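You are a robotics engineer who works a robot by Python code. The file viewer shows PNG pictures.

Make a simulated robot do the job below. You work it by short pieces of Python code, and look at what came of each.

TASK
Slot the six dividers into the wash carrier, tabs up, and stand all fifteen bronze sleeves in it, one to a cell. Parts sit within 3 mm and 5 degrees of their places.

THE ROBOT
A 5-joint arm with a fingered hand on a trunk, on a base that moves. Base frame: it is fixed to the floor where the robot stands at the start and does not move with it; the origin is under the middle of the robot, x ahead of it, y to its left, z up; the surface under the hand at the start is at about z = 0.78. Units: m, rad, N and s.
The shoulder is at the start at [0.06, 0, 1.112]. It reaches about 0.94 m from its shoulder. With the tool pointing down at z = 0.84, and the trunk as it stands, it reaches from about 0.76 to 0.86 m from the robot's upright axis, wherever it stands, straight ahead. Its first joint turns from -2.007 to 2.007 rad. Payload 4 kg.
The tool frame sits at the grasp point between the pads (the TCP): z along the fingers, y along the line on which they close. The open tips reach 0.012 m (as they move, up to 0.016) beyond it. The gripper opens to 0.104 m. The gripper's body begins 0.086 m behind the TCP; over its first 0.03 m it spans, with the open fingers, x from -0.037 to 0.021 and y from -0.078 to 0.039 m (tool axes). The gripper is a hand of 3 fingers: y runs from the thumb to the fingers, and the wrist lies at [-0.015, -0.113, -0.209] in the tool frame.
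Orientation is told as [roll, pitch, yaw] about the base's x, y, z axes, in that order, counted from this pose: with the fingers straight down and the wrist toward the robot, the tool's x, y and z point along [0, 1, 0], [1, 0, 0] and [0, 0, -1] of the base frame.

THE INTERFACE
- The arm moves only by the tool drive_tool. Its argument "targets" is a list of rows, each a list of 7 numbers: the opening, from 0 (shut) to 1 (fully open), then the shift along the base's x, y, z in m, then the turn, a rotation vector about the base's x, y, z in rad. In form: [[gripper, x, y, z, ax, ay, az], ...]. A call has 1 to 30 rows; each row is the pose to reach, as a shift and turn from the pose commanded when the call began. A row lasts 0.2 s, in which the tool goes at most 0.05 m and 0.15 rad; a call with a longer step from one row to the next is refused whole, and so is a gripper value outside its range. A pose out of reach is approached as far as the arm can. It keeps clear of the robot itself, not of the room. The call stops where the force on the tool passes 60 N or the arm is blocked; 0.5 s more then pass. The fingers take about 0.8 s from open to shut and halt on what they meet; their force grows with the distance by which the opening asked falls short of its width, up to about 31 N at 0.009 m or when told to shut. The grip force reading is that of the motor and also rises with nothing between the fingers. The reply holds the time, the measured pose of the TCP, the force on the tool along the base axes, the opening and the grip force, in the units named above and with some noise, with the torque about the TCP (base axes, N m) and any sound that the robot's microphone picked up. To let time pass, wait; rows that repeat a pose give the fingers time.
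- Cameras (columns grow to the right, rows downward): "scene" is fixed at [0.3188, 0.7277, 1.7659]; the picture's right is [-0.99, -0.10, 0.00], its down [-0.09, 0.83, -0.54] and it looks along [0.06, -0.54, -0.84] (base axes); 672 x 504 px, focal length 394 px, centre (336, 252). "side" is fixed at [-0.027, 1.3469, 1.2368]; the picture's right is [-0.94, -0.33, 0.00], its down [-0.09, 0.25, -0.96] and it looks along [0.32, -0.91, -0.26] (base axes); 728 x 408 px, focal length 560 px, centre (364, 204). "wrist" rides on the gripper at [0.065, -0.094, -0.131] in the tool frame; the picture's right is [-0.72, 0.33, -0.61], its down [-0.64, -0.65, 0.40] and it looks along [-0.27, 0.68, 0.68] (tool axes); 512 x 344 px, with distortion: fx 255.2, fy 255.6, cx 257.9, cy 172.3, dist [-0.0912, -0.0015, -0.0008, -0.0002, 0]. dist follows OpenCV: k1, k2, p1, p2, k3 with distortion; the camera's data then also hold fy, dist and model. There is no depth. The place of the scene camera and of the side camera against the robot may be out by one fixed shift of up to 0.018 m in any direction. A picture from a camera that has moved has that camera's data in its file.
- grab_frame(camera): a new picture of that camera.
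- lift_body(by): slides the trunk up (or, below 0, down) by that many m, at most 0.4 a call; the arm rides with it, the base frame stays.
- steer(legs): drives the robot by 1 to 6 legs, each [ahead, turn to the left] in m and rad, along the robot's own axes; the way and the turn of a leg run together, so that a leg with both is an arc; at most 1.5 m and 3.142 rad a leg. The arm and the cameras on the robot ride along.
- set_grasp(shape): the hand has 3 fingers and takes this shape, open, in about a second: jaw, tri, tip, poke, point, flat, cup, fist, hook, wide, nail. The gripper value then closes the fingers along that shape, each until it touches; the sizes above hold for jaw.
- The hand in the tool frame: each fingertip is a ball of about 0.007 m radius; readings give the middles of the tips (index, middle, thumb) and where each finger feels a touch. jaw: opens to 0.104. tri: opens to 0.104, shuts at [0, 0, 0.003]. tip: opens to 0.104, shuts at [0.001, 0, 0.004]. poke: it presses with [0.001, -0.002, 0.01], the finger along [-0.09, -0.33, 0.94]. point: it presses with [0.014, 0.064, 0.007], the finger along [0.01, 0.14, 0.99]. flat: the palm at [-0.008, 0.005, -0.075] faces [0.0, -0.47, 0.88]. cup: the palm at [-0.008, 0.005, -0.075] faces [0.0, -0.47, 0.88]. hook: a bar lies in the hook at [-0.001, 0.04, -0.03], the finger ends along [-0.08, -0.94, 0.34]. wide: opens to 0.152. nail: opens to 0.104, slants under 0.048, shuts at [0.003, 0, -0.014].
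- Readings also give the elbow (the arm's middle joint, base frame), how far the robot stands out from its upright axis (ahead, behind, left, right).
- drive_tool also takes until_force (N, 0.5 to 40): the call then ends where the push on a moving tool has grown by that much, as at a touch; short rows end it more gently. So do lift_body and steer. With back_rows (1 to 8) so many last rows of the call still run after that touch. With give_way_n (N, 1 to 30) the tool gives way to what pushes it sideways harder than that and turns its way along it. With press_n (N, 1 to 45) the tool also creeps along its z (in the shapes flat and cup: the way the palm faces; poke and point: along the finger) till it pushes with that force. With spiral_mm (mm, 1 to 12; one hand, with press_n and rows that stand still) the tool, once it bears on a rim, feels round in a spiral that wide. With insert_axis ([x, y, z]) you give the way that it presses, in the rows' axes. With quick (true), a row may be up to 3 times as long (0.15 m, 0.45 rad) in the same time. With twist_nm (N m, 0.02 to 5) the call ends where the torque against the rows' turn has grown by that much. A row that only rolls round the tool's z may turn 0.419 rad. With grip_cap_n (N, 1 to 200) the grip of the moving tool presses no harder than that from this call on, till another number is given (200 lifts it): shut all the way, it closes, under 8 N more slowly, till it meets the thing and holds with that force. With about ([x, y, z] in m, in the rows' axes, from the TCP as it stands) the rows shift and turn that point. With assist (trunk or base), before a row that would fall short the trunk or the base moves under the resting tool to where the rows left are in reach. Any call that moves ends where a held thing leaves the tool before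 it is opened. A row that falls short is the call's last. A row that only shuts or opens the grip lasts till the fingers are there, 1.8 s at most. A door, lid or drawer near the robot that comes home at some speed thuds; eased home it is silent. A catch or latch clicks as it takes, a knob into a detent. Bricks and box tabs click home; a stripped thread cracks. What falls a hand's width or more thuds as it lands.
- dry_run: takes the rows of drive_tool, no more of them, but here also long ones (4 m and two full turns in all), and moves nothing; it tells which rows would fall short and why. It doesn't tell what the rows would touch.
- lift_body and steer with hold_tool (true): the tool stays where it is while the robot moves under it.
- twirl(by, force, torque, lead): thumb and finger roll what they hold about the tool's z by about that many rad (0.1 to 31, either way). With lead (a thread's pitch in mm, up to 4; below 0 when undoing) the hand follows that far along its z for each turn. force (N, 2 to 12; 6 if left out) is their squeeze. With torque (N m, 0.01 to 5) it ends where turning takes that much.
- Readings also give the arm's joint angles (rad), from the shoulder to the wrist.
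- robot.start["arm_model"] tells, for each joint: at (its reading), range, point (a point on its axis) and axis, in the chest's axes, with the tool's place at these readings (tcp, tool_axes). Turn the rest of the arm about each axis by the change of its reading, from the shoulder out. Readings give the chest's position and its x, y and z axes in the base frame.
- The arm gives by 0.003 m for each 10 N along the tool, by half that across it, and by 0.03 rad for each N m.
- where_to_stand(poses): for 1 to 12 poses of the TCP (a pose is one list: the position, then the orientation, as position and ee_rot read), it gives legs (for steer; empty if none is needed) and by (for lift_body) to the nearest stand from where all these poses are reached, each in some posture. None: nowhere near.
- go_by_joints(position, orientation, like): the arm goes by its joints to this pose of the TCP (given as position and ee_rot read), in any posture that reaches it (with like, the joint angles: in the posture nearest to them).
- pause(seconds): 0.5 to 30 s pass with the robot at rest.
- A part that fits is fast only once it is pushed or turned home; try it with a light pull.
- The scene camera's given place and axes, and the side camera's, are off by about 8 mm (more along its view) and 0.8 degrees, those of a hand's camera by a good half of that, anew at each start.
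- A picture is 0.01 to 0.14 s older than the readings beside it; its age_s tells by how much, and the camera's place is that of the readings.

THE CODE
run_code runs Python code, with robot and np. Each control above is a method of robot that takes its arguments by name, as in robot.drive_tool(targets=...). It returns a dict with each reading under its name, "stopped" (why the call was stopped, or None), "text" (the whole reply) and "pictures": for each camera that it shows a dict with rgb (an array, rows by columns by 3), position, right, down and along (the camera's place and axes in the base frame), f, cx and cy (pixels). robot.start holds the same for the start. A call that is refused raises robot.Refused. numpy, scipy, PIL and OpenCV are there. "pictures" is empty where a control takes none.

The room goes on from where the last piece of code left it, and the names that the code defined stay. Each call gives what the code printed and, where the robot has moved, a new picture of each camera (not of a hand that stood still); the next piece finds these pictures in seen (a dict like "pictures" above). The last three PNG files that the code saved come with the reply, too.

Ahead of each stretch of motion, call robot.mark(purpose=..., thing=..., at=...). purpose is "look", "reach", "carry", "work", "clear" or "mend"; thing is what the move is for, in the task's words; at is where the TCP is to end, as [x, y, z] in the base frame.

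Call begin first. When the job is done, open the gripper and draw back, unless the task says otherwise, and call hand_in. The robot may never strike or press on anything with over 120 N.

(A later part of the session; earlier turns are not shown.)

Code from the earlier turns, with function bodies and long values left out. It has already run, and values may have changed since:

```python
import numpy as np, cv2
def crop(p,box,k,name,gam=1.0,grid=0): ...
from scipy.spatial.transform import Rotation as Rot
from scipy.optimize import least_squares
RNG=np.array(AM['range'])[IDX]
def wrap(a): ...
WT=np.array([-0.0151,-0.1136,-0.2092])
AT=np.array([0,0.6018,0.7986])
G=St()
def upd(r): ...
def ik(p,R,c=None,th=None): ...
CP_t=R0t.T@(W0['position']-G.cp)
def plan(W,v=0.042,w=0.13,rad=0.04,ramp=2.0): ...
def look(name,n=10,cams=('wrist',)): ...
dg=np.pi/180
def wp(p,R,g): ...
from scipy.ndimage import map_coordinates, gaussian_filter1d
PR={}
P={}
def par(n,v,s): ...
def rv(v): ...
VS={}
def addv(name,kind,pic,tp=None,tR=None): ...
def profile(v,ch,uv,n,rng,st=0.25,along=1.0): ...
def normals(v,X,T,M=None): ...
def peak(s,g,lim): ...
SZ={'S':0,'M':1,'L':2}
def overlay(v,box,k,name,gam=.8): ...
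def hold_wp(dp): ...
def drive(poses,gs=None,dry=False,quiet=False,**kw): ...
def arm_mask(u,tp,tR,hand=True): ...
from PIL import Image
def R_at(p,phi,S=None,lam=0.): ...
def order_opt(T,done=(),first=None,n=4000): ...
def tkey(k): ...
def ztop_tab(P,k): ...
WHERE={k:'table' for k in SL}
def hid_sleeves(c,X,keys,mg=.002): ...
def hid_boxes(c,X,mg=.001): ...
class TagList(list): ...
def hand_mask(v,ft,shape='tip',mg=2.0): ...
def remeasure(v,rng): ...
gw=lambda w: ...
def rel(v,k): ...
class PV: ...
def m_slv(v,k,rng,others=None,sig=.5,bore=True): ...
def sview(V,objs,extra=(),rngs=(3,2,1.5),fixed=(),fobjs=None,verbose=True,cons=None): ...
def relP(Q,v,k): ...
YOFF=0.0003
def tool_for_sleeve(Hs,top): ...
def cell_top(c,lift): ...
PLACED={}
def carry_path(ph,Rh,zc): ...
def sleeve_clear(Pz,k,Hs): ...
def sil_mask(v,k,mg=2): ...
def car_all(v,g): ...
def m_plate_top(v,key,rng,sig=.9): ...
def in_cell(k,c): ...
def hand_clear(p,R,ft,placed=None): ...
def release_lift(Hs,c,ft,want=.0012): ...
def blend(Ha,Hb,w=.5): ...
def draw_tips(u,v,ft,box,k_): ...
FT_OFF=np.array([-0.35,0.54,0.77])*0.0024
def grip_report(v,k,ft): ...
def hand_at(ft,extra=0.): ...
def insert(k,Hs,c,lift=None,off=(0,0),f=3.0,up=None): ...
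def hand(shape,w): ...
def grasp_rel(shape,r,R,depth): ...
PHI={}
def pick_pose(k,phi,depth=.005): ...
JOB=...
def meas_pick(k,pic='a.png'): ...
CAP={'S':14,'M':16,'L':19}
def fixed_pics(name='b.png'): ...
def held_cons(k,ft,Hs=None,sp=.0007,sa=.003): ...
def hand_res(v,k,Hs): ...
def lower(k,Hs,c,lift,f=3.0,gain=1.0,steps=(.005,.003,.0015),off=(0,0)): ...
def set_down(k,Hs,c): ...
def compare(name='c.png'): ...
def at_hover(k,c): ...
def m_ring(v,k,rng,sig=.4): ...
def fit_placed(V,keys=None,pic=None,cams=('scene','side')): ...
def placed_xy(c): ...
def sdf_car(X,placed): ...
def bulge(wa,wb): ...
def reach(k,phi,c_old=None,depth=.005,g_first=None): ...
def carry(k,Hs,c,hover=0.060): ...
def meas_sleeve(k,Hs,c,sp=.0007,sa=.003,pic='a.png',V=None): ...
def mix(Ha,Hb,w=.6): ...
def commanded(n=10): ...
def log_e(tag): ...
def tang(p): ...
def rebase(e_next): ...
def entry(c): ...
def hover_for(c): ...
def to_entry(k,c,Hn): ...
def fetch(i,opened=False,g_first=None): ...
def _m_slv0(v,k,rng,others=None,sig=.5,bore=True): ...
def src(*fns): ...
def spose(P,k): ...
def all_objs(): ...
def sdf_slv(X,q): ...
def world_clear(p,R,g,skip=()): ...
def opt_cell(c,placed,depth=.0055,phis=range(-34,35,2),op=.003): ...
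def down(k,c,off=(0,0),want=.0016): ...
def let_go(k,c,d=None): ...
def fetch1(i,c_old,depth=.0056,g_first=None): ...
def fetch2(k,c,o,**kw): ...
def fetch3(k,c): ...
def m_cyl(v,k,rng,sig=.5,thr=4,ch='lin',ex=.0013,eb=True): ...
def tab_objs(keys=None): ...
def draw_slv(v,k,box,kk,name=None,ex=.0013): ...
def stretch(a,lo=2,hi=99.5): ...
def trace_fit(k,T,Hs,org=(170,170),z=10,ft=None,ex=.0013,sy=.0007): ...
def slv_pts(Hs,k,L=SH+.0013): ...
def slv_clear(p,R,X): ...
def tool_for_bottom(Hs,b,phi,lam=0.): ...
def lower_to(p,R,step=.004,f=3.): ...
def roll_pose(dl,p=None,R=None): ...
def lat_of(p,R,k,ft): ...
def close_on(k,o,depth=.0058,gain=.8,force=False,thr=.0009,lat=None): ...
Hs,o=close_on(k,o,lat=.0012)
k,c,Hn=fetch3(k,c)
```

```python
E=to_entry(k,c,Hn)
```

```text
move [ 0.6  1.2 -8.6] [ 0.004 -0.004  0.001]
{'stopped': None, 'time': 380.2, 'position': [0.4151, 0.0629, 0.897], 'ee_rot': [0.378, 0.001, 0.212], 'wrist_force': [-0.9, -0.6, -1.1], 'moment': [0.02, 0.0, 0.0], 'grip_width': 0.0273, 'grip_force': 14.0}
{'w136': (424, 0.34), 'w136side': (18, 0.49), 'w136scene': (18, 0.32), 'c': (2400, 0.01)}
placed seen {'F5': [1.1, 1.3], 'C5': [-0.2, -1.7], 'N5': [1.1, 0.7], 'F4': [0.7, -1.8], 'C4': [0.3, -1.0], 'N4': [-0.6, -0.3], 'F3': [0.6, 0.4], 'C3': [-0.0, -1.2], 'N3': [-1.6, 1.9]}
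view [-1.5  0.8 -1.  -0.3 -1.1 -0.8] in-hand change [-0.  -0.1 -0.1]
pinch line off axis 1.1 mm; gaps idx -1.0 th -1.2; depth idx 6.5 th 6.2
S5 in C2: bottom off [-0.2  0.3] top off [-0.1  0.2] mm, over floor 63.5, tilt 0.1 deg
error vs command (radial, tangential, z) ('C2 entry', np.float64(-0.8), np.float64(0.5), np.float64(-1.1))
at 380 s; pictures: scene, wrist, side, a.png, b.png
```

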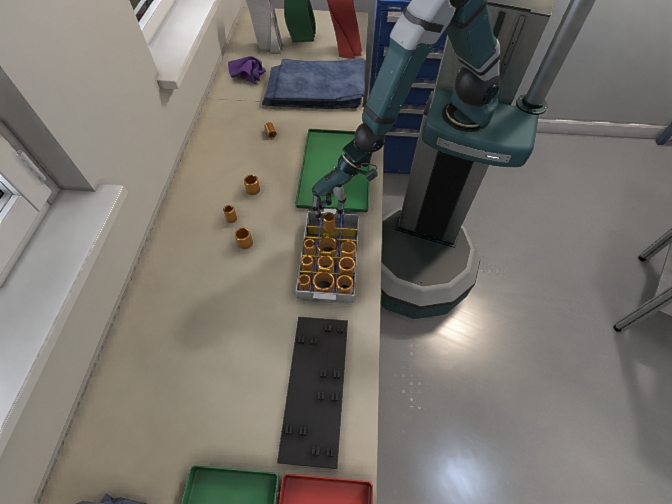

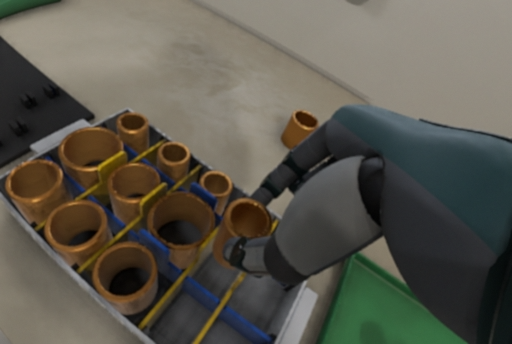

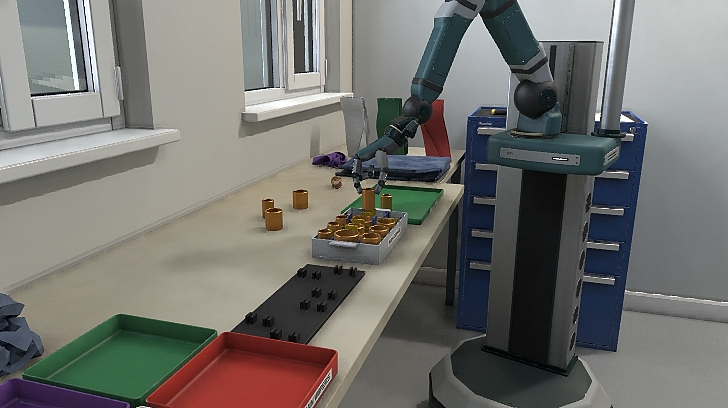

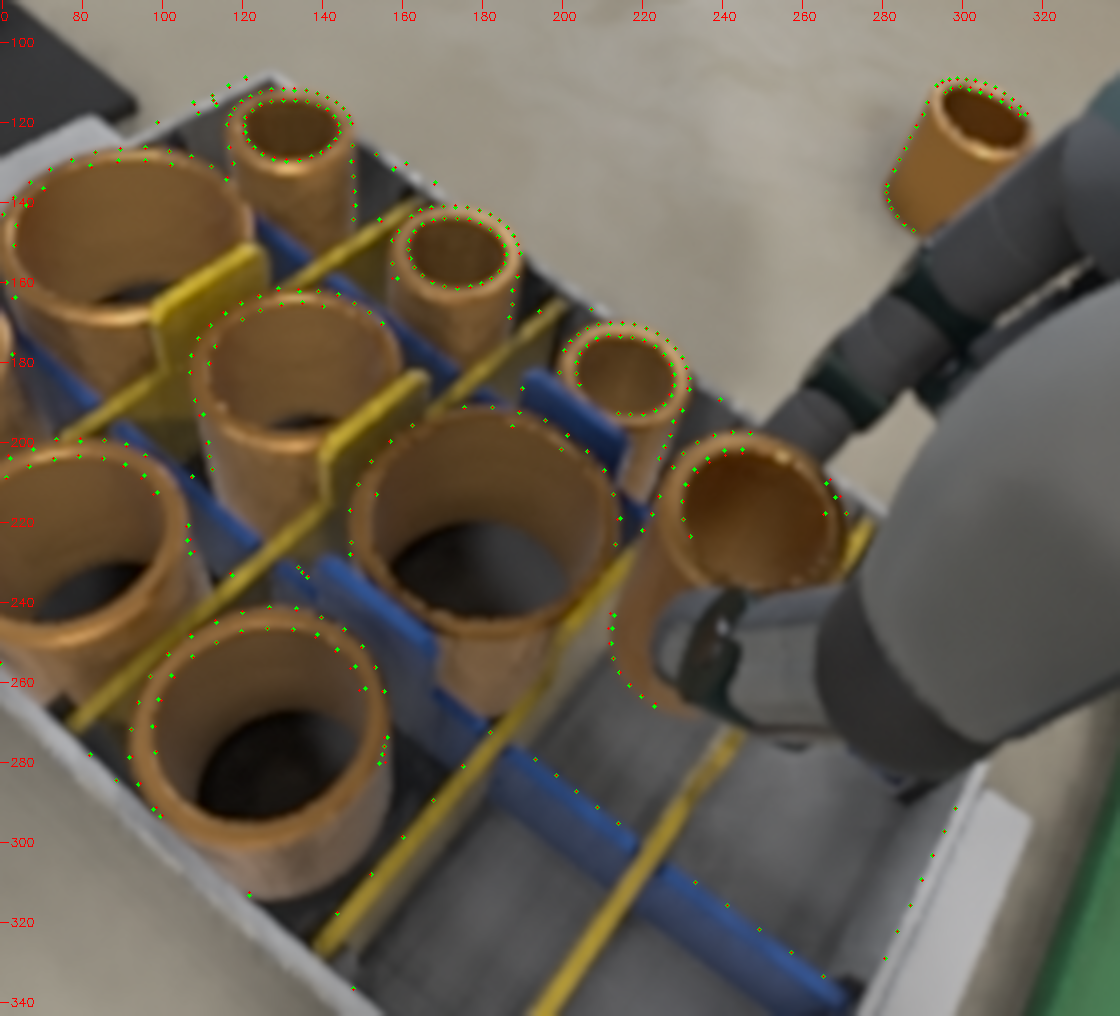

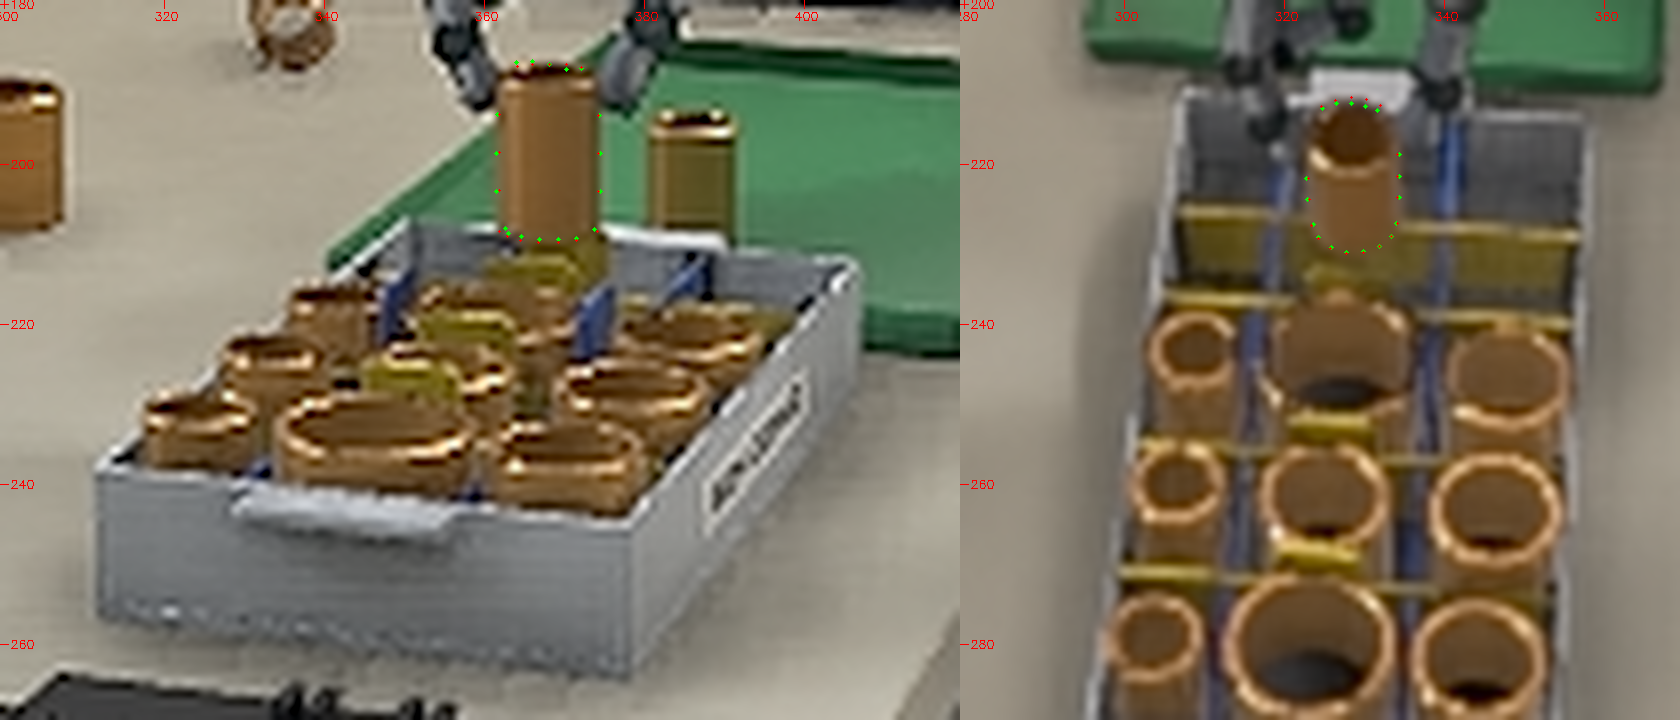

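```python
l,E=down(k,c,want=.0008)
```

```text
release lift 0.0006 (np.float64(0.0018), 'tab:t2')
move [ -0.   -0.4 -63. ] [-0.002 -0.002  0.004]
{'stopped': None, 'time': 383.3, 'position': [0.4167, 0.0632, 0.8347], 'ee_rot': [0.379, -0.006, 0.215], 'wrist_force': [-0.5, 0.4, -1.4], 'moment': [-0.02, 0.02, 0.02], 'grip_width': 0.0273, 'grip_force': 13.9}
{'w137': (396, 0.41), 'w137scene': (6, 0.58), 'c': (2400, 0.01)}
placed seen {'F5': [1.2, 1.2], 'C5': [-0.0, -1.9], 'N5': [1.8, -0.2], 'F4': [0.9, -1.8], 'C4': [0.6, -1.0], 'N4': [-1.1, -0.6], 'F3': [0.9, 0.1], 'C3': [0.2, -1.0], 'N3': [-1.7, 1.3]}
view [-0.7 -0.7 -1.2 -1.9 -3.3 -0.6] in-hand change [ 0.   0.2 -0.3]
pinch line off axis 1.0 mm; gaps idx -1.2 th -1.0; depth idx 6.8 th 6.5
S5 in C2: bottom off [1.  0.2] top off [ 0.6 -0.1] mm, over floor 1.1, tilt 0.6 deg
error vs command (radial, tangential, z) ('C2 down', np.float64(-0.5), np.float64(0.4), np.float64(-0.9))
hand clearance (np.float64(0.0016), 'tab:t2') [[0.0005, 0.0155, 0.004], None, [0.0003, -0.0175, 0.0027]]
at 383 s; pictures: scene, wrist, side, a.png, b.png
```

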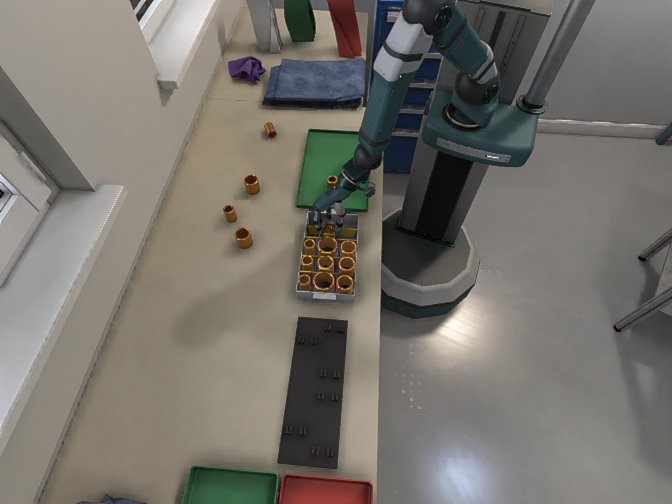

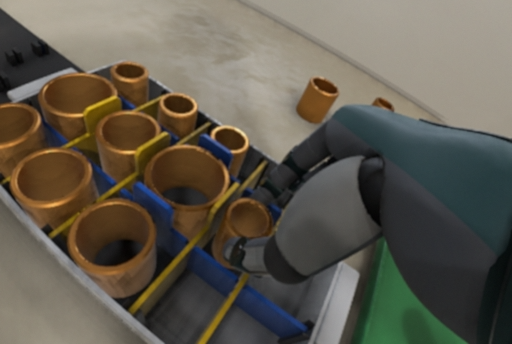

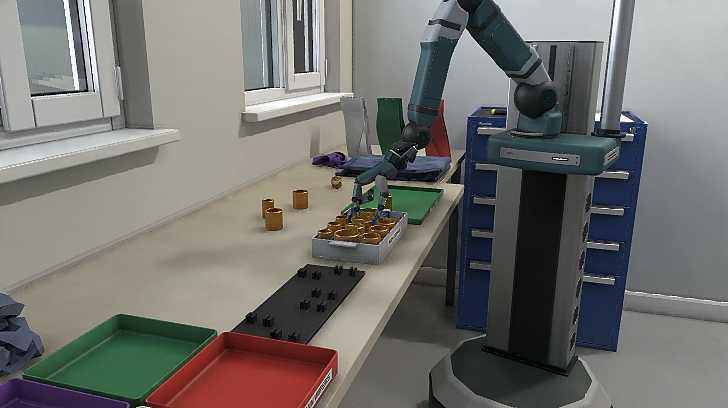

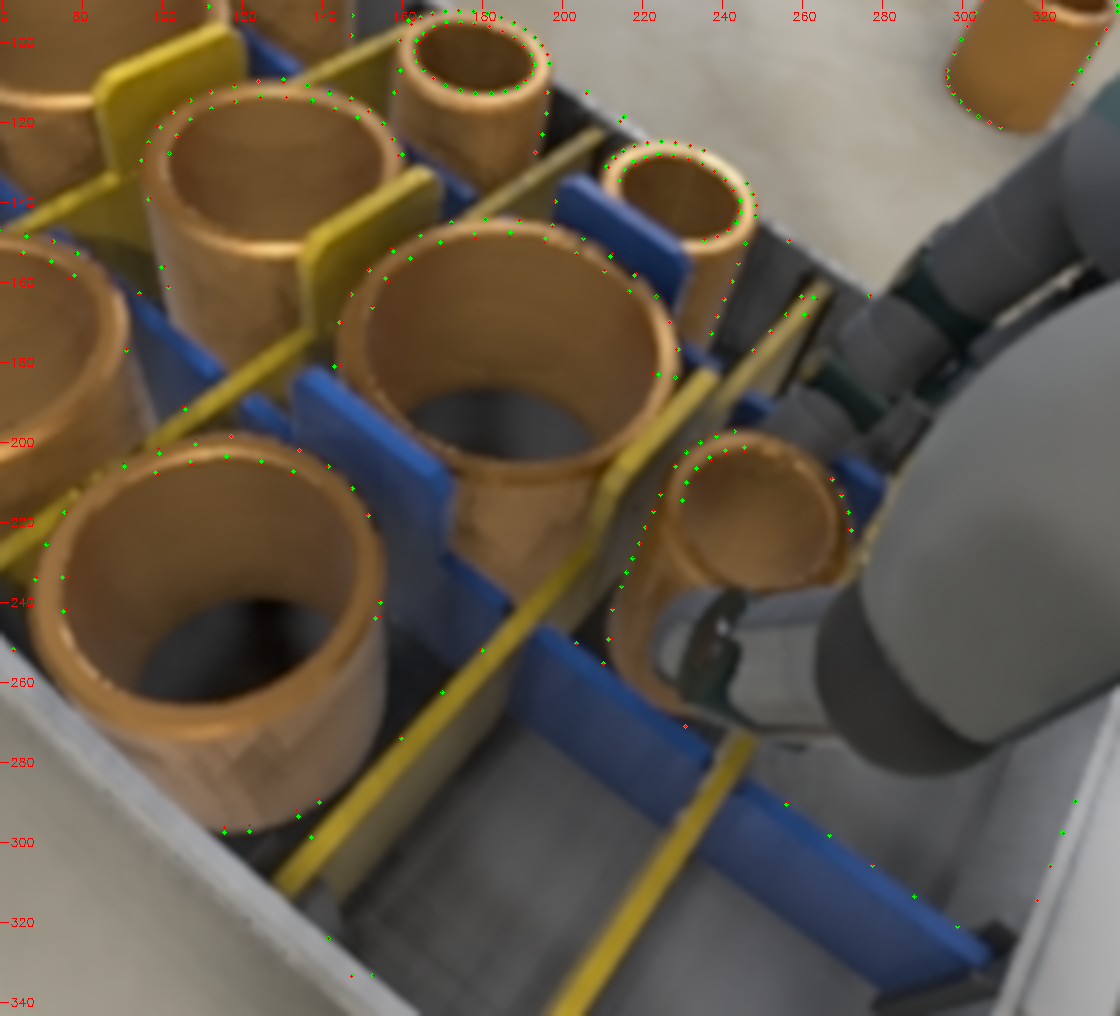

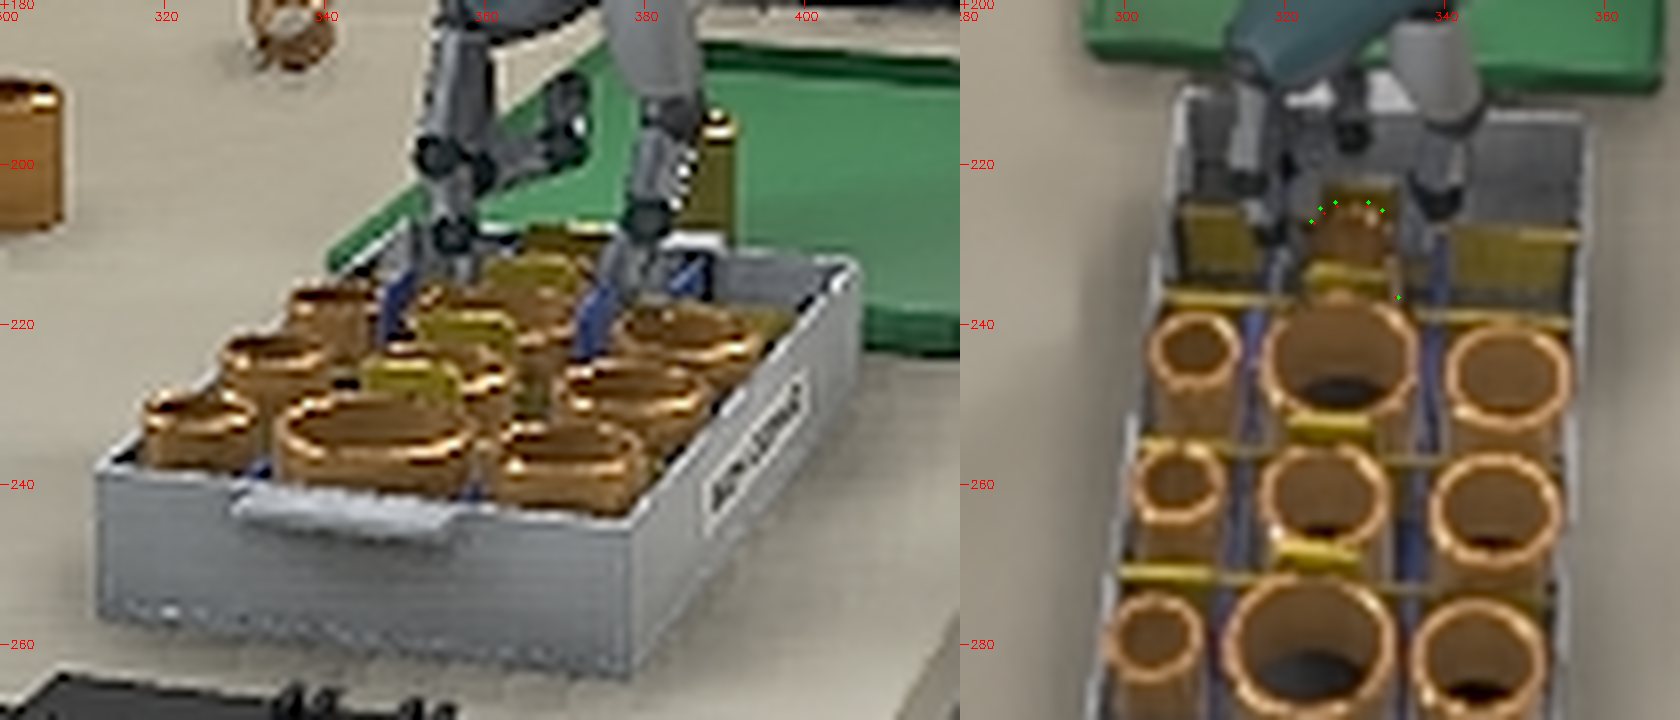

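```python
let_go(k,c)
CT=np.array([.00015,YOFF,.0035])+FT_OFF
def pose_az(Gp,naz,phi0=-.5):
    p=np.array(Gp,float)
    for i in range(3):
        f=least_squares(lambda f:[wrap(np.arctan2(*R_at(p,f[0])[1::-1,1])-naz)],[phi0]).x[0]; R=R_at(p,f); p=Gp-R@CT
    return p,R_at(p,f),f
k='S3'; c='F2'
V=look('preS3',10,('wrist','side','scene')); Y0=P['YS3'].copy(); us=[]
for cc in('scene','side'):
    u=addv('pre'+cc,cc,V[cc]); arm_mask(u,V['tp'],V['tR']); u.objs=[lambda v,g:m_cyl(v,'S3',g,.5,ch='rb',ex=0,eb=False)]; remeasure(u,2); us.append(u)
    f,sel,m,n,s_=u.meas[0]; res=((m-u.proj(P,f(P)[sel]))*n).sum(1); print(cc,len(sel),np.linalg.lstsq(np.c_[n,np.ones(len(n))],res,rcond=None)[0].round(2))
for u in (VS['w108scene'],VS['w108side']):
    f,sel,m,n,s_=u.meas[0]; res=((m-u.proj(P,f(P)[sel]))*n).sum(1); print('old',len(sel),np.linalg.lstsq(np.c_[n,np.ones(len(n))],res,rcond=None)[0].round(2))
t,Rs=spose(P,k); Gp=t+Rs[:,2]*(.0006-.0065); pg,Rg,f=pose_az(Gp,P['YS3'][2]-np.pi/2); print(Gp,pg,f/dg,ik(pg,Rg)[0])
X,rr=hand('tip',(.043+.0145)/2); print('lowest finger',((pg+X@Rg.T)[:,2]-rr).min(),'camera',pg+Rg@CP_t, world_clear(pg,Rg,gw(.043)))
```

```text
open 0.0339 [[-0.0001, 0.0244, 0.0045], [-0.0093, -0.0036, -0.0528], [0.0001, -0.0249, 0.0032]] touch None {}
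scene 42 [-0.22  0.34 -0.35]
side 42 [0.08 0.26 0.29]
old 42 [-0.22  0.32 -0.33]
old 42 [0.14 0.27 0.3 ]
[ 0.6746 -0.3687  0.7957] [ 0.6716 -0.3664  0.7999] -32.34216277736156 [ 1.4501  0.9125  1.7858 -0.387  -0.8108]
lowest finger 0.7897140214105284 camera [ 0.5311 -0.2989  0.8759] (0.0064, 'S3')
at 384 s; pictures: scene, wrist, side
```

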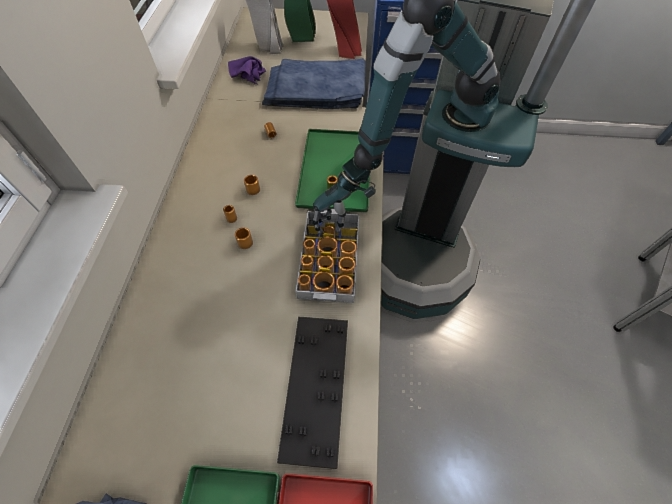

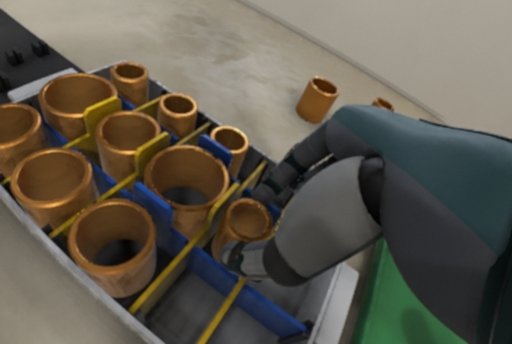

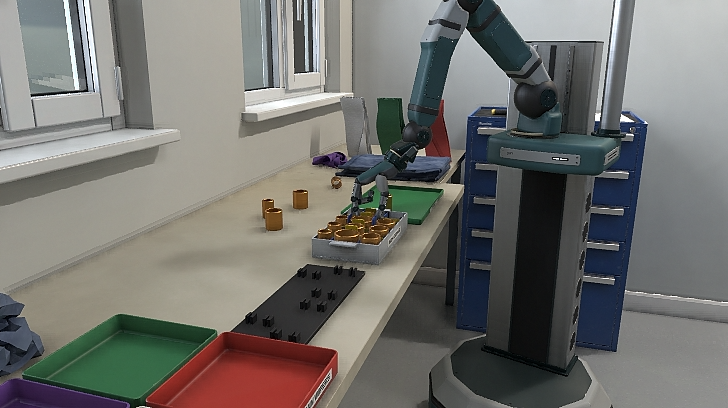

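```python
def reach_to(pg,Rg,g,c_old=None,purpose='reach',zc=.888):
    w0=hold_wp([0,0,zc-G.cp[2]]); w1=wp(np.r_[pg[:2],min(zc,pg[2]+.07)],Rg,g); mid=bulge(w0,w1)
    W=[w0]+mid+[w1,wp(pg+[0,0,.012],Rg,g),wp(pg,Rg,g)]; kw=dict(v=0.044,rad=[0.028]+[.06]*len(mid)+[0.03,0.003],ramp=3)
    Pz,gs=plan(W,**kw); Pz=[(G.cp+[0,0,.004],G.cR)]+Pz[:-1]+[(pg+[0,0,.004],Rg),Pz[-1]]; gs=[G.g]+gs[:-1]+[g,g]
    if Pz[-3][0][2]<pg[2]+.006: del Pz[-2]; del gs[-2]
    Q=np.array([ik(p,R)[0] for p,R in Pz]); cl=[world_clear(p,R,g_,skip=[c_old] if p[2]<.85 else []) for (p,R),g_ in zip(Pz,gs)]
    print(len(Pz),'rows; clear',[(round(c_[0]*1000),c_[1]) for c_ in cl if c_[0]<.012],'elbow',Q[:,2].max().round(2),'camera z min',min((p+R@CP_t)[2] for p,R in Pz).round(3))
    assert (Q>RNG[:,0]).all() and (Q<RNG[:,1]).all() and min(c_[0] for c_ in cl[2:])>.0015
    robot.mark(purpose=purpose,thing='bronze sleeve',at=list(map(float,pg)))
    r=drive(Pz,gs); print(r['fingertips'],r.get('touch')); return r
rebase(-.0004*tang(pg)); r=reach_to(pg+[0,0,.0006],Rg,gw(.043),'C2',purpose='mend'); assert not r['stopped']
V=look('atS3',12,('wrist','side','scene')); G.V=V
keep={q:P[tkey(q)].copy() for q in PLACED.values()}; fit_placed(V,pic='b.png')
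for q in keep: P[tkey(q)]=keep[q]
PR['YS3']=(P['YS3'].copy(),np.array([.0012,.0012,.03])); cmd=G.cp.copy()
v=sview(V,tab_objs()+[lambda v,g:m_cyl(v,'S3',g,thr=3)],['YS3']); print('view',(P['v'+v.name]*1000).round(1),'eb',P['eb'+v.name],'sleeve',((P['YS3']-Y0)*1000).round(1),'landing',((v.tool(P)[0]-cmd)*1000).round(1))
o=grip_report(v,k,V['r']['fingertips']); overlay(v,(130,120,350,320),5,'a.png'); draw_slv(v,k,(190,150,330,290),8,'c.png');
```

```text
18 rows; clear [(4, 'tab'), (7, 'tab'), (10, 'S3'), (7, 'S3'), (6, 'S3')] elbow 2.34 camera z min 0.876
{'stopped': None, 'time': 389.0, 'position': [0.6695, -0.365, 0.8017], 'ee_rot': [-0.558, 0.006, 0.481], 'wrist_force': [-0.5, -0.2, -0.3], 'moment': [-0.02, 0.02, 0.0], 'grip_width': 0.0416, 'grip_force': 0.1}
[[0.0007, 0.0283, 0.0037], [-0.0091, -0.0042, -0.0477], [0.0002, -0.0293, 0.0035]] None
{'plscene': (226, 0.31), 'plside': (165, 0.33)}
{'F5:S1': [0.6, 1.6], 'C5:L1': [0.0, 0.3], 'N5:M1': [1.1, 1.3], 'F4:S2': [0.1, -2.0], 'C4:M2': [0.5, -0.1], 'N4:M3': [-0.7, 0.1], 'F3:S4': [0.4, 0.5], 'C3:L2': [0.6, -0.2], 'N3:M4': [-1.6, 2.7], 'C2:S5': [0.4, 0.3]}
{'w138': (15, 0.26)}
view [-0.1 -1.  -0.5 -0.   0.  -0.1] eb [0.0003] sleeve [ 0.2  1.4 -1.6] landing [-2.3 -0.1  0.2]
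pinch line off axis 0.5 mm; gaps idx 2.6 th 10.0; depth idx 5.6 th 6.1
at 389 s; pictures: scene, wrist, side, b.png, a.png, c.png
```

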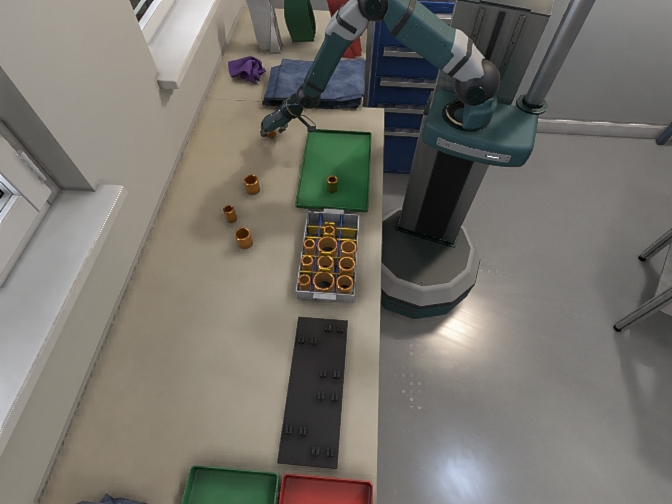

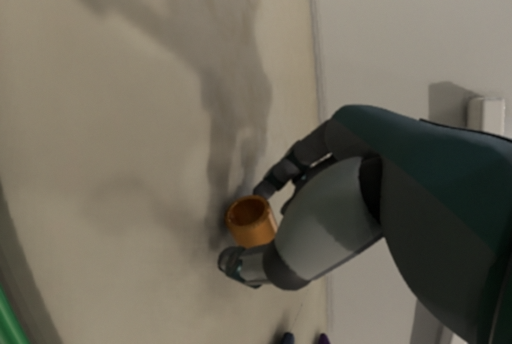

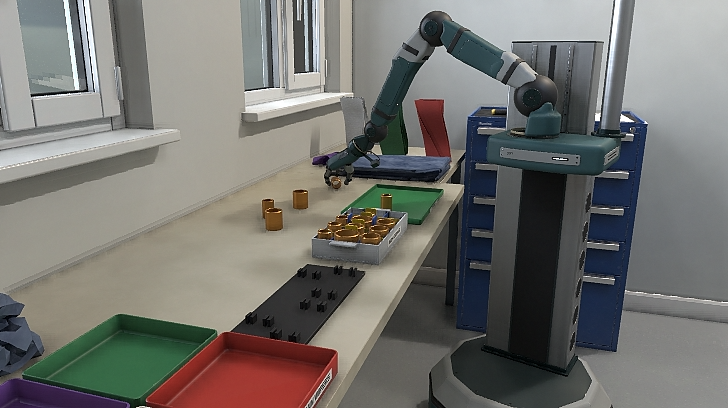

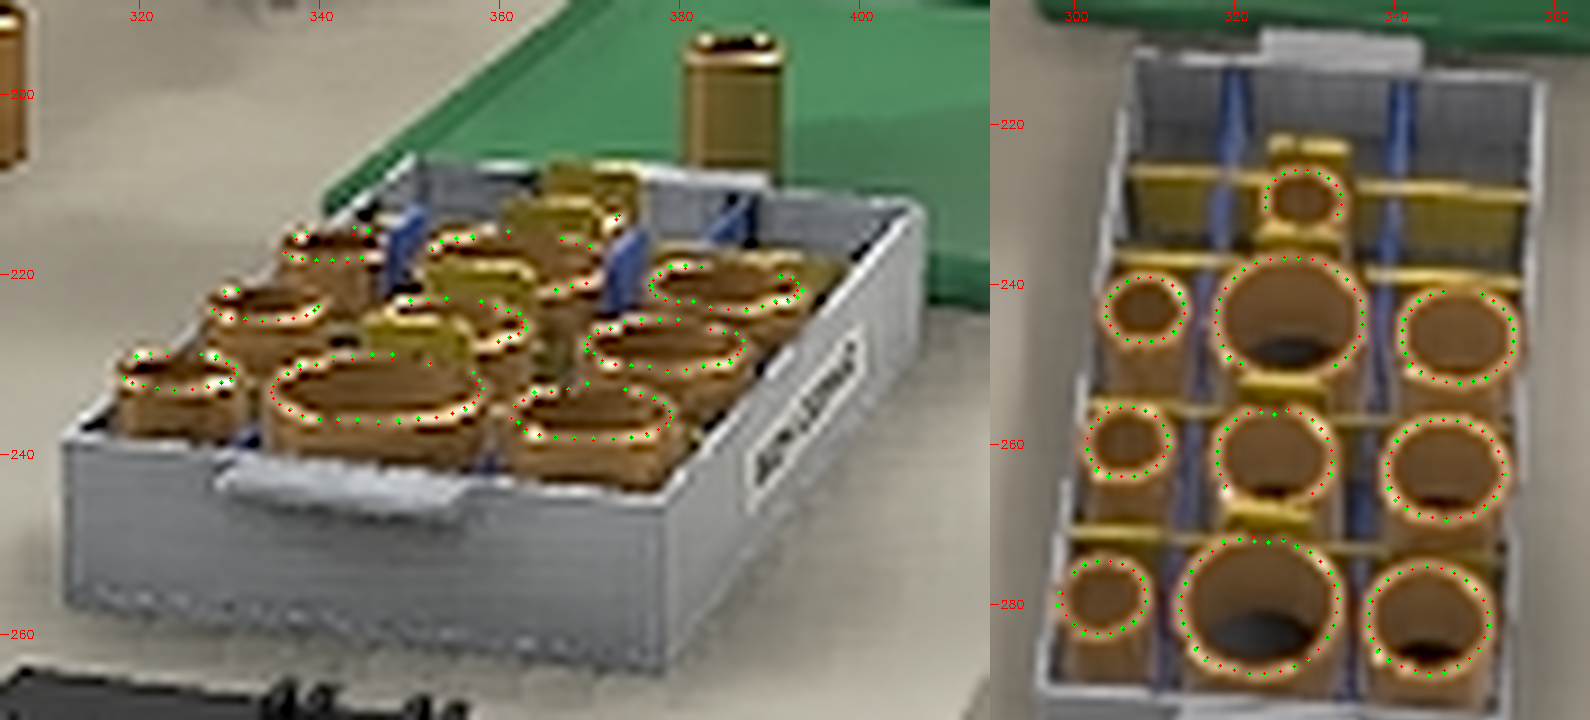

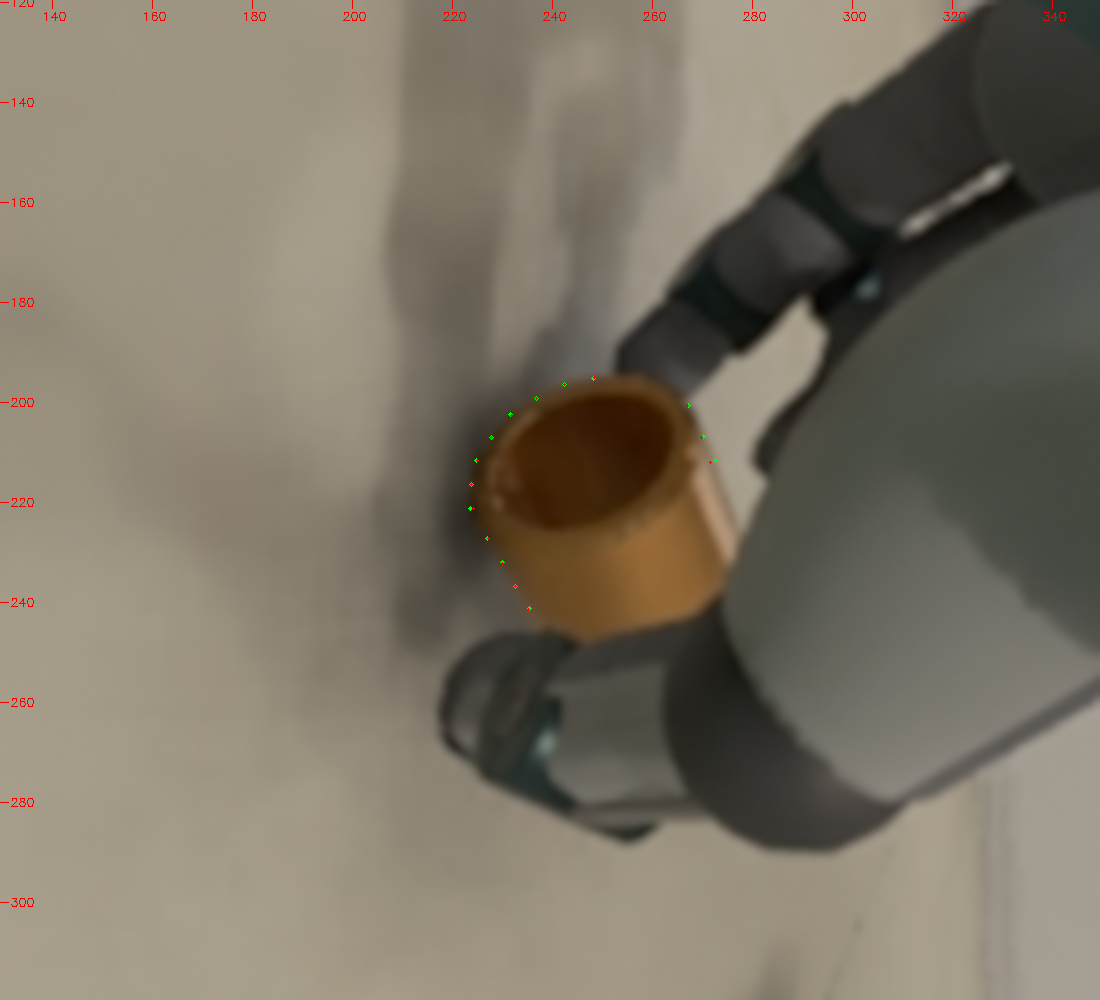

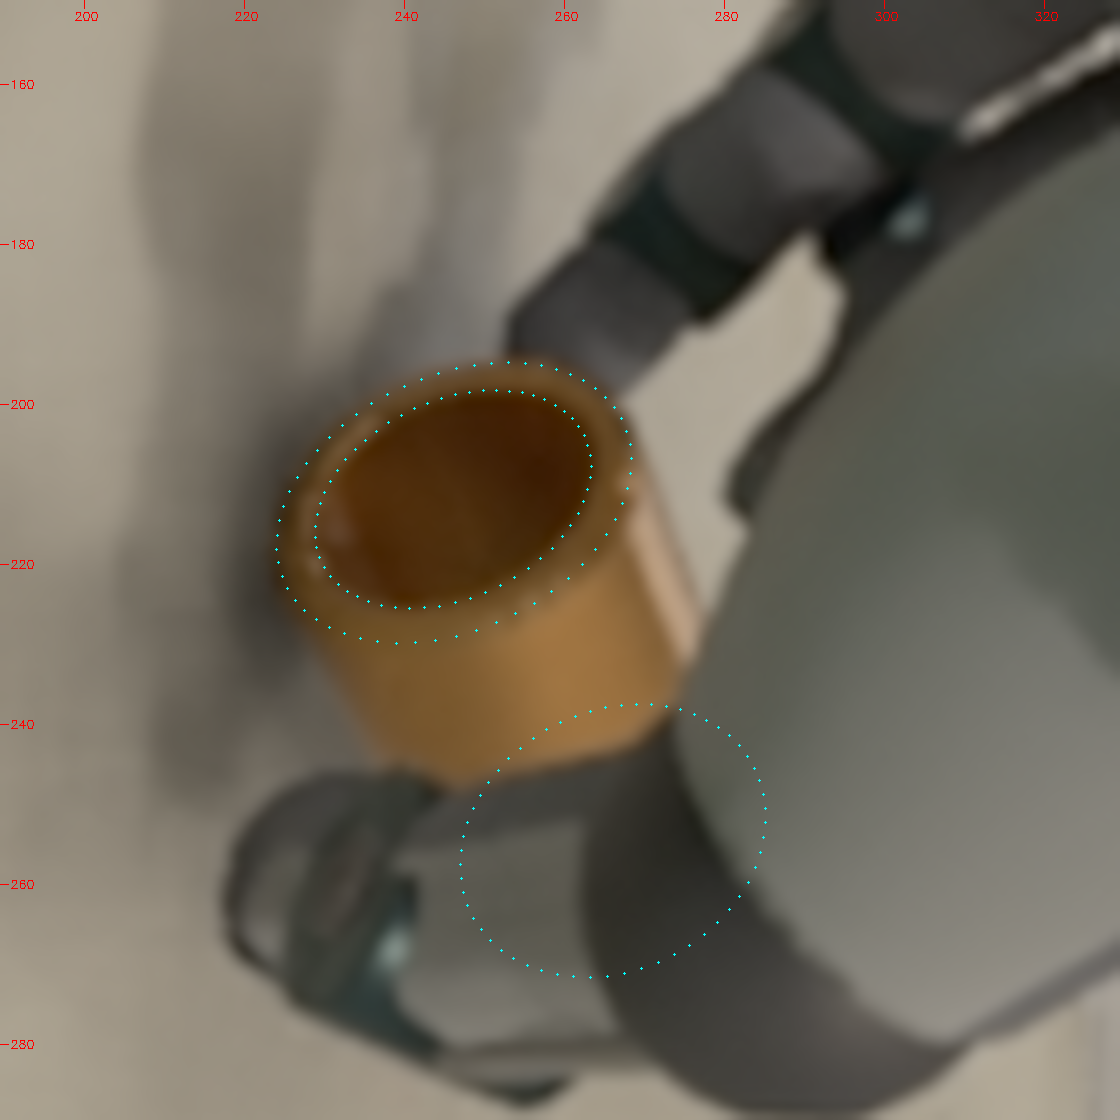

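```python
G.cp,G.cR=v.tool(P); e=log_e('S3 pick'); tg=tang(G.cp); rd=np.array([tg[1],-tg[0],0])
r=drive([(G.cp+rd*.0016+tg*.0008+[0,0,-.0003],G.cR)],G.g); cmd=G.cp.copy()
def meas_lying():
    V=look('atS3',12,('wrist','side','scene')); G.V=V; PR['YS3']=(P['YS3'].copy(),np.array([.001,.001,.02])); Y1=P['YS3'].copy()
    v=sview(V,tab_objs()+[lambda v,g:m_cyl(v,'S3',g,thr=3)],['YS3']); print('view',(P['v'+v.name]*1000).round(1),'eb',P['eb'+v.name],'sleeve',((P['YS3']-Y1)*1000).round(1),'landing',((v.tool(P)[0]-cmd)*1000).round(1))
    o=grip_report(v,k,V['r']['fingertips']); draw_slv(v,k,(190,150,330,290),8,'c.png'); crop(V['side'],(315,160,365,200),20,'b.png',grid=10); return v,o
v,o=meas_lying(); print(np.degrees(np.arctan2(*v.tool(P)[1][1::-1,1])),P['YS3'][2]/dg-90,v.tool(P)[1][2,1])
```

```text
error vs command (radial, tangential, z) ('S3 pick', np.float64(-2.2), np.float64(-0.8), np.float64(0.2))
{'stopped': None, 'time': 389.5, 'position': [0.6754, -0.3652, 0.8008], 'ee_rot': [-0.557, 0.006, 0.481], 'wrist_force': [0.6, -0.4, 0.1], 'moment': [0.0, -0.01, -0.01], 'grip_width': 0.0416, 'grip_force': 0.1}
{'w139': (14, 0.36)}
view [-0.2 -0.8 -0.6  0.   0.  -0. ] eb [0.0003] sleeve [ 0.2  0.8 -3. ] landing [ 3.2  0.  -1.5]
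pinch line off axis -1.3 mm; gaps idx 6.6 th 6.0; depth idx 7.9 th 8.6
27.696449027659934 27.364391905427468 -0.008843832319953355
at 390 s; pictures: scene, wrist, side, c.png, b.png
```

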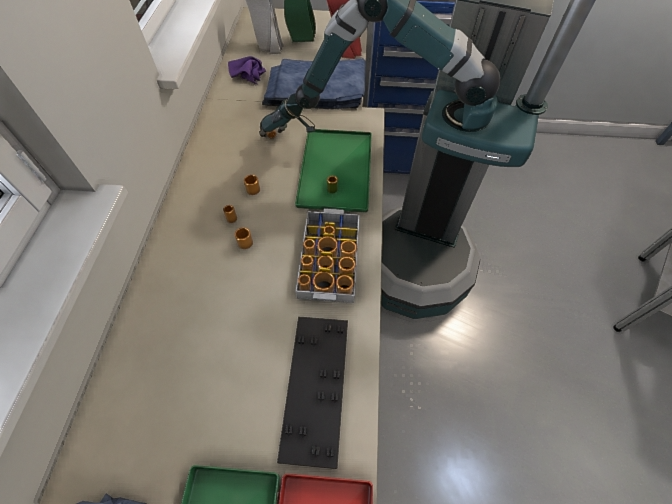

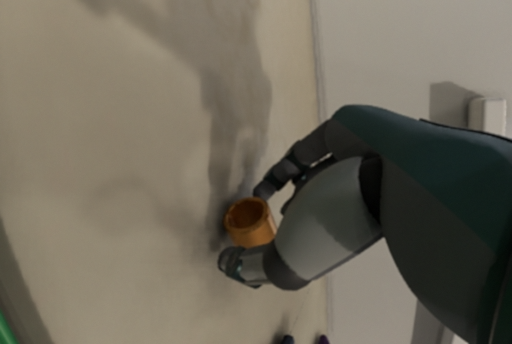

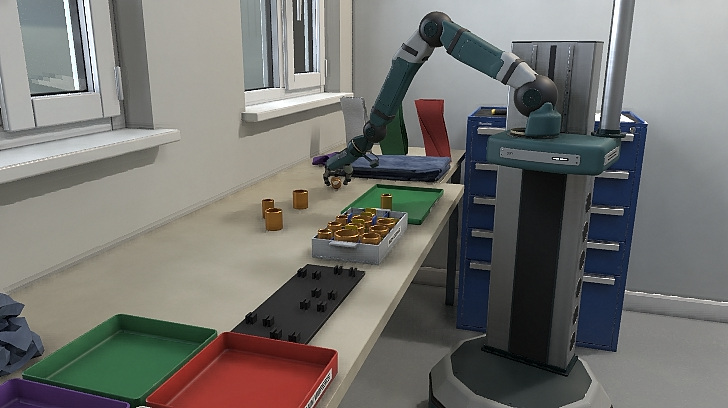

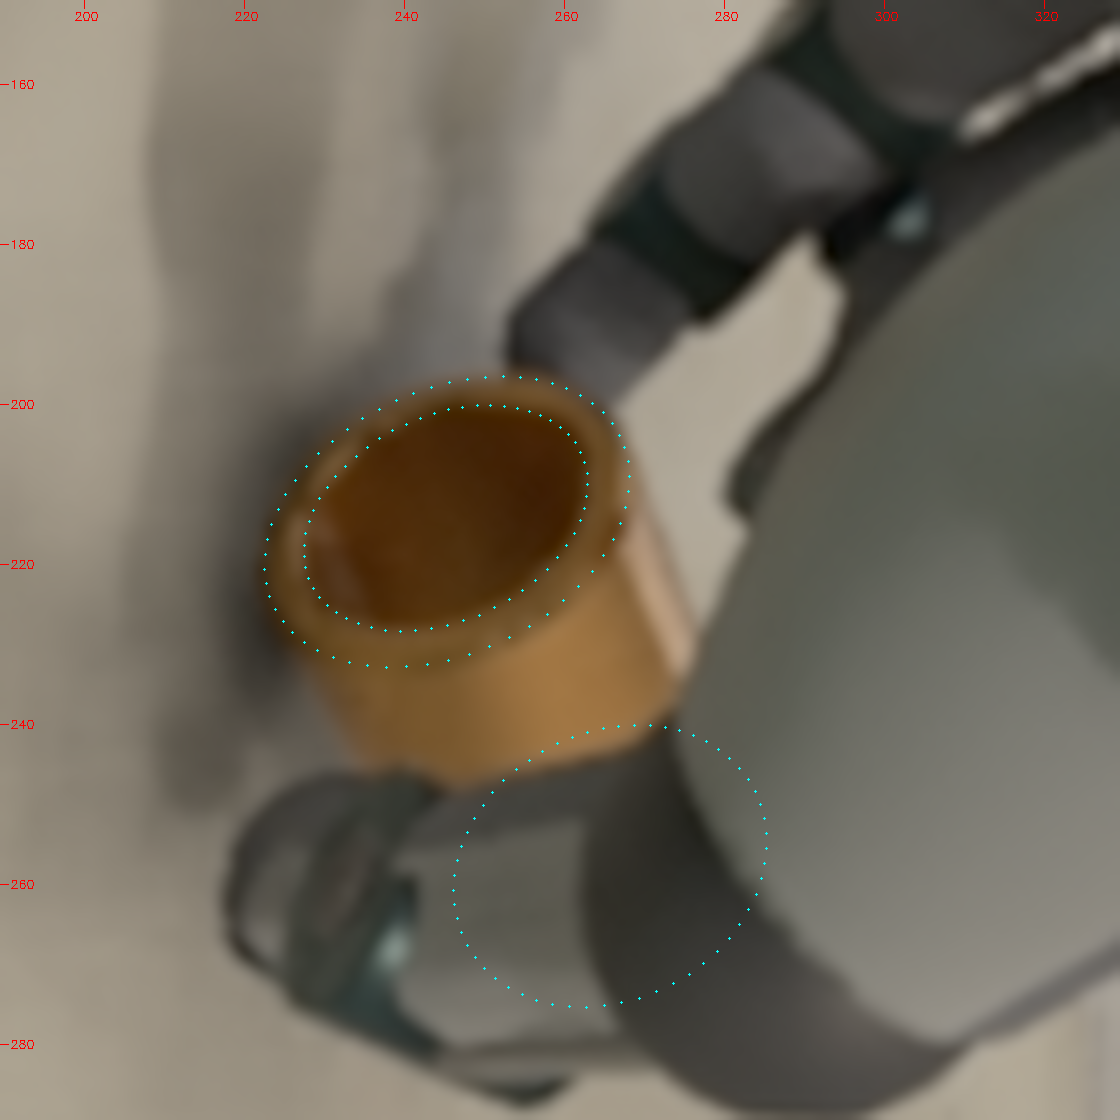

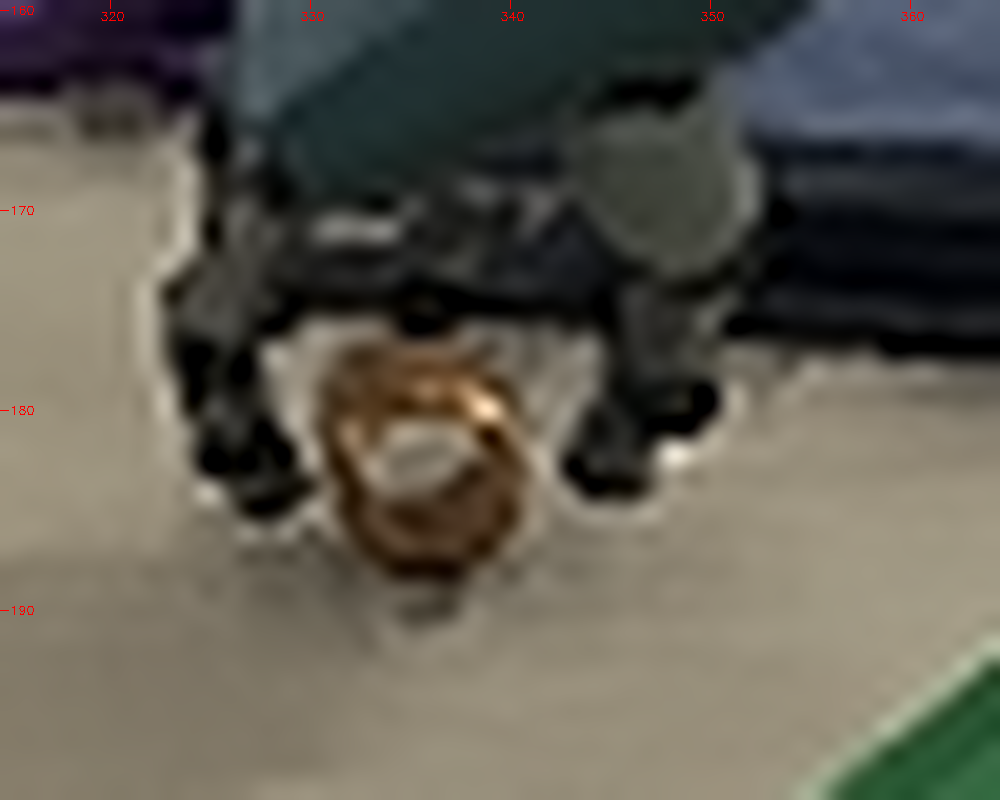

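```python
G.cp,G.cR=v.tool(P); cmd=G.cp.copy()
r=robot.drive_tool(targets=[[0.,0,0,0,0,0,0]],grip_cap_n=14); upd(r); G.g=0.
print(r['stopped'],r['grip_width'],r['grip_force'],r['wrist_force'],r['fingertips'],r.get('touch'))
def meas_gen(k,t0,R0,sp=(.002,.002,.002),sa=(.02,.02),objs=None,name='gen',box=(170,150,330,300),rngs=(3,2,1.5)):
    V=look(name,12,('wrist','side','scene')); G.V=V; G.Q0=R0; WHERE[k]='gen'; par('Q'+k,np.r_[t0,0,0],[*sp,*sa]); ft=V['r']['fingertips']
    v=sview(V,tab_objs()+[lambda v,g:m_cyl(v,k,g,thr=3),lambda v,g:m_bore(v,k,g)],['Q'+k],cons=held_cons(k,ft),rngs=rngs); print('view',(P['v'+v.name]*1000).round(1),'eb',P['eb'+v.name],'sleeve',((P['Q'+k]-PR['Q'+k][0])*1000).round(1),'landing',((v.tool(P)[0]-G.cp)*1000).round(1))
    o=grip_report(v,k,ft); t,R=spose(P,k); print('top',t.round(4),'axis',R[:,2].round(3)); G.v=v
    a=draw_slv(v,k,box,7,None)
    for f,sel,m,n,s_ in v.meas:
        for mm in m: cv2.circle(a,tuple(((mm-box[:2]+.5)*7).astype(int).tolist()),2,(0,255,0),-1)
    Image.fromarray(a).save('c.png'); crop(V['side'],(315,160,365,200),20,'b.png',grid=10); return v,o
def m_bore(v,k,rng,sig=.6,thr=4):
    if 'r' not in v.ch: v.ch['r']=v.pic['f32'][...,0]
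    A=np.linspace(0,2*np.pi,20,endpoint=False); U=np.c_[np.cos(A),np.sin(A),0*A]; ri=P['sb'][SZ[k[0]]]
    def f(P):
        t,R=spose(P,k); return t+(U*ri-[0,0,P['hb'][0]])@R.T
    R=spose(P,k)[1]; uv,n,ok=normals(v,f(P),np.c_[-U[:,1],U[:,0],0*A]@R.T,U@R.T); s,I=profile(v,'r',uv,n,rng+3,along=.7); g=gaussian_filter1d(I,3,axis=1,order=1)/.25; o,b,kk=peak(s,g,rng); i=np.where(ok&kk&(b>thr))[0]
    if len(i): v.meas.append((f,i,uv[i]+n[i]*o[i,None],n[i],sig)); v.tags.append((k,'bore'))
t0,R0=spose(P,k); v,o=meas_gen(k,t0,R0,sp=(.002,.002,.0012))
```

```text
None 0.0293 13.6 [0.2, -0.1, -0.4] [[-0.0001, 0.0202, 0.0041], [-0.0087, -0.0034, -0.0495], [0.0002, -0.0215, 0.0033]] [[0.0003, 0.0159, 0.0033], None, [0.0002, -0.0173, 0.0028]]
{'w140': (28, 0.57), 'c': (800, 0.03)}
view [-0.1  0.2  0.4 -0.  -0.  -0.2] eb [0.0004] sleeve [ 0.5 -0.9 -0.6 -2.  16. ] landing [-0.2  1.2  0.9]
pinch line off axis 0.3 mm; gaps idx -1.4 th -2.0; depth idx 7.0 th 5.9
top [ 0.6728 -0.3621  0.7952] axis [-0.474  0.881  0.002]
at 391 s; pictures: scene, wrist, side, c.png, b.png
```

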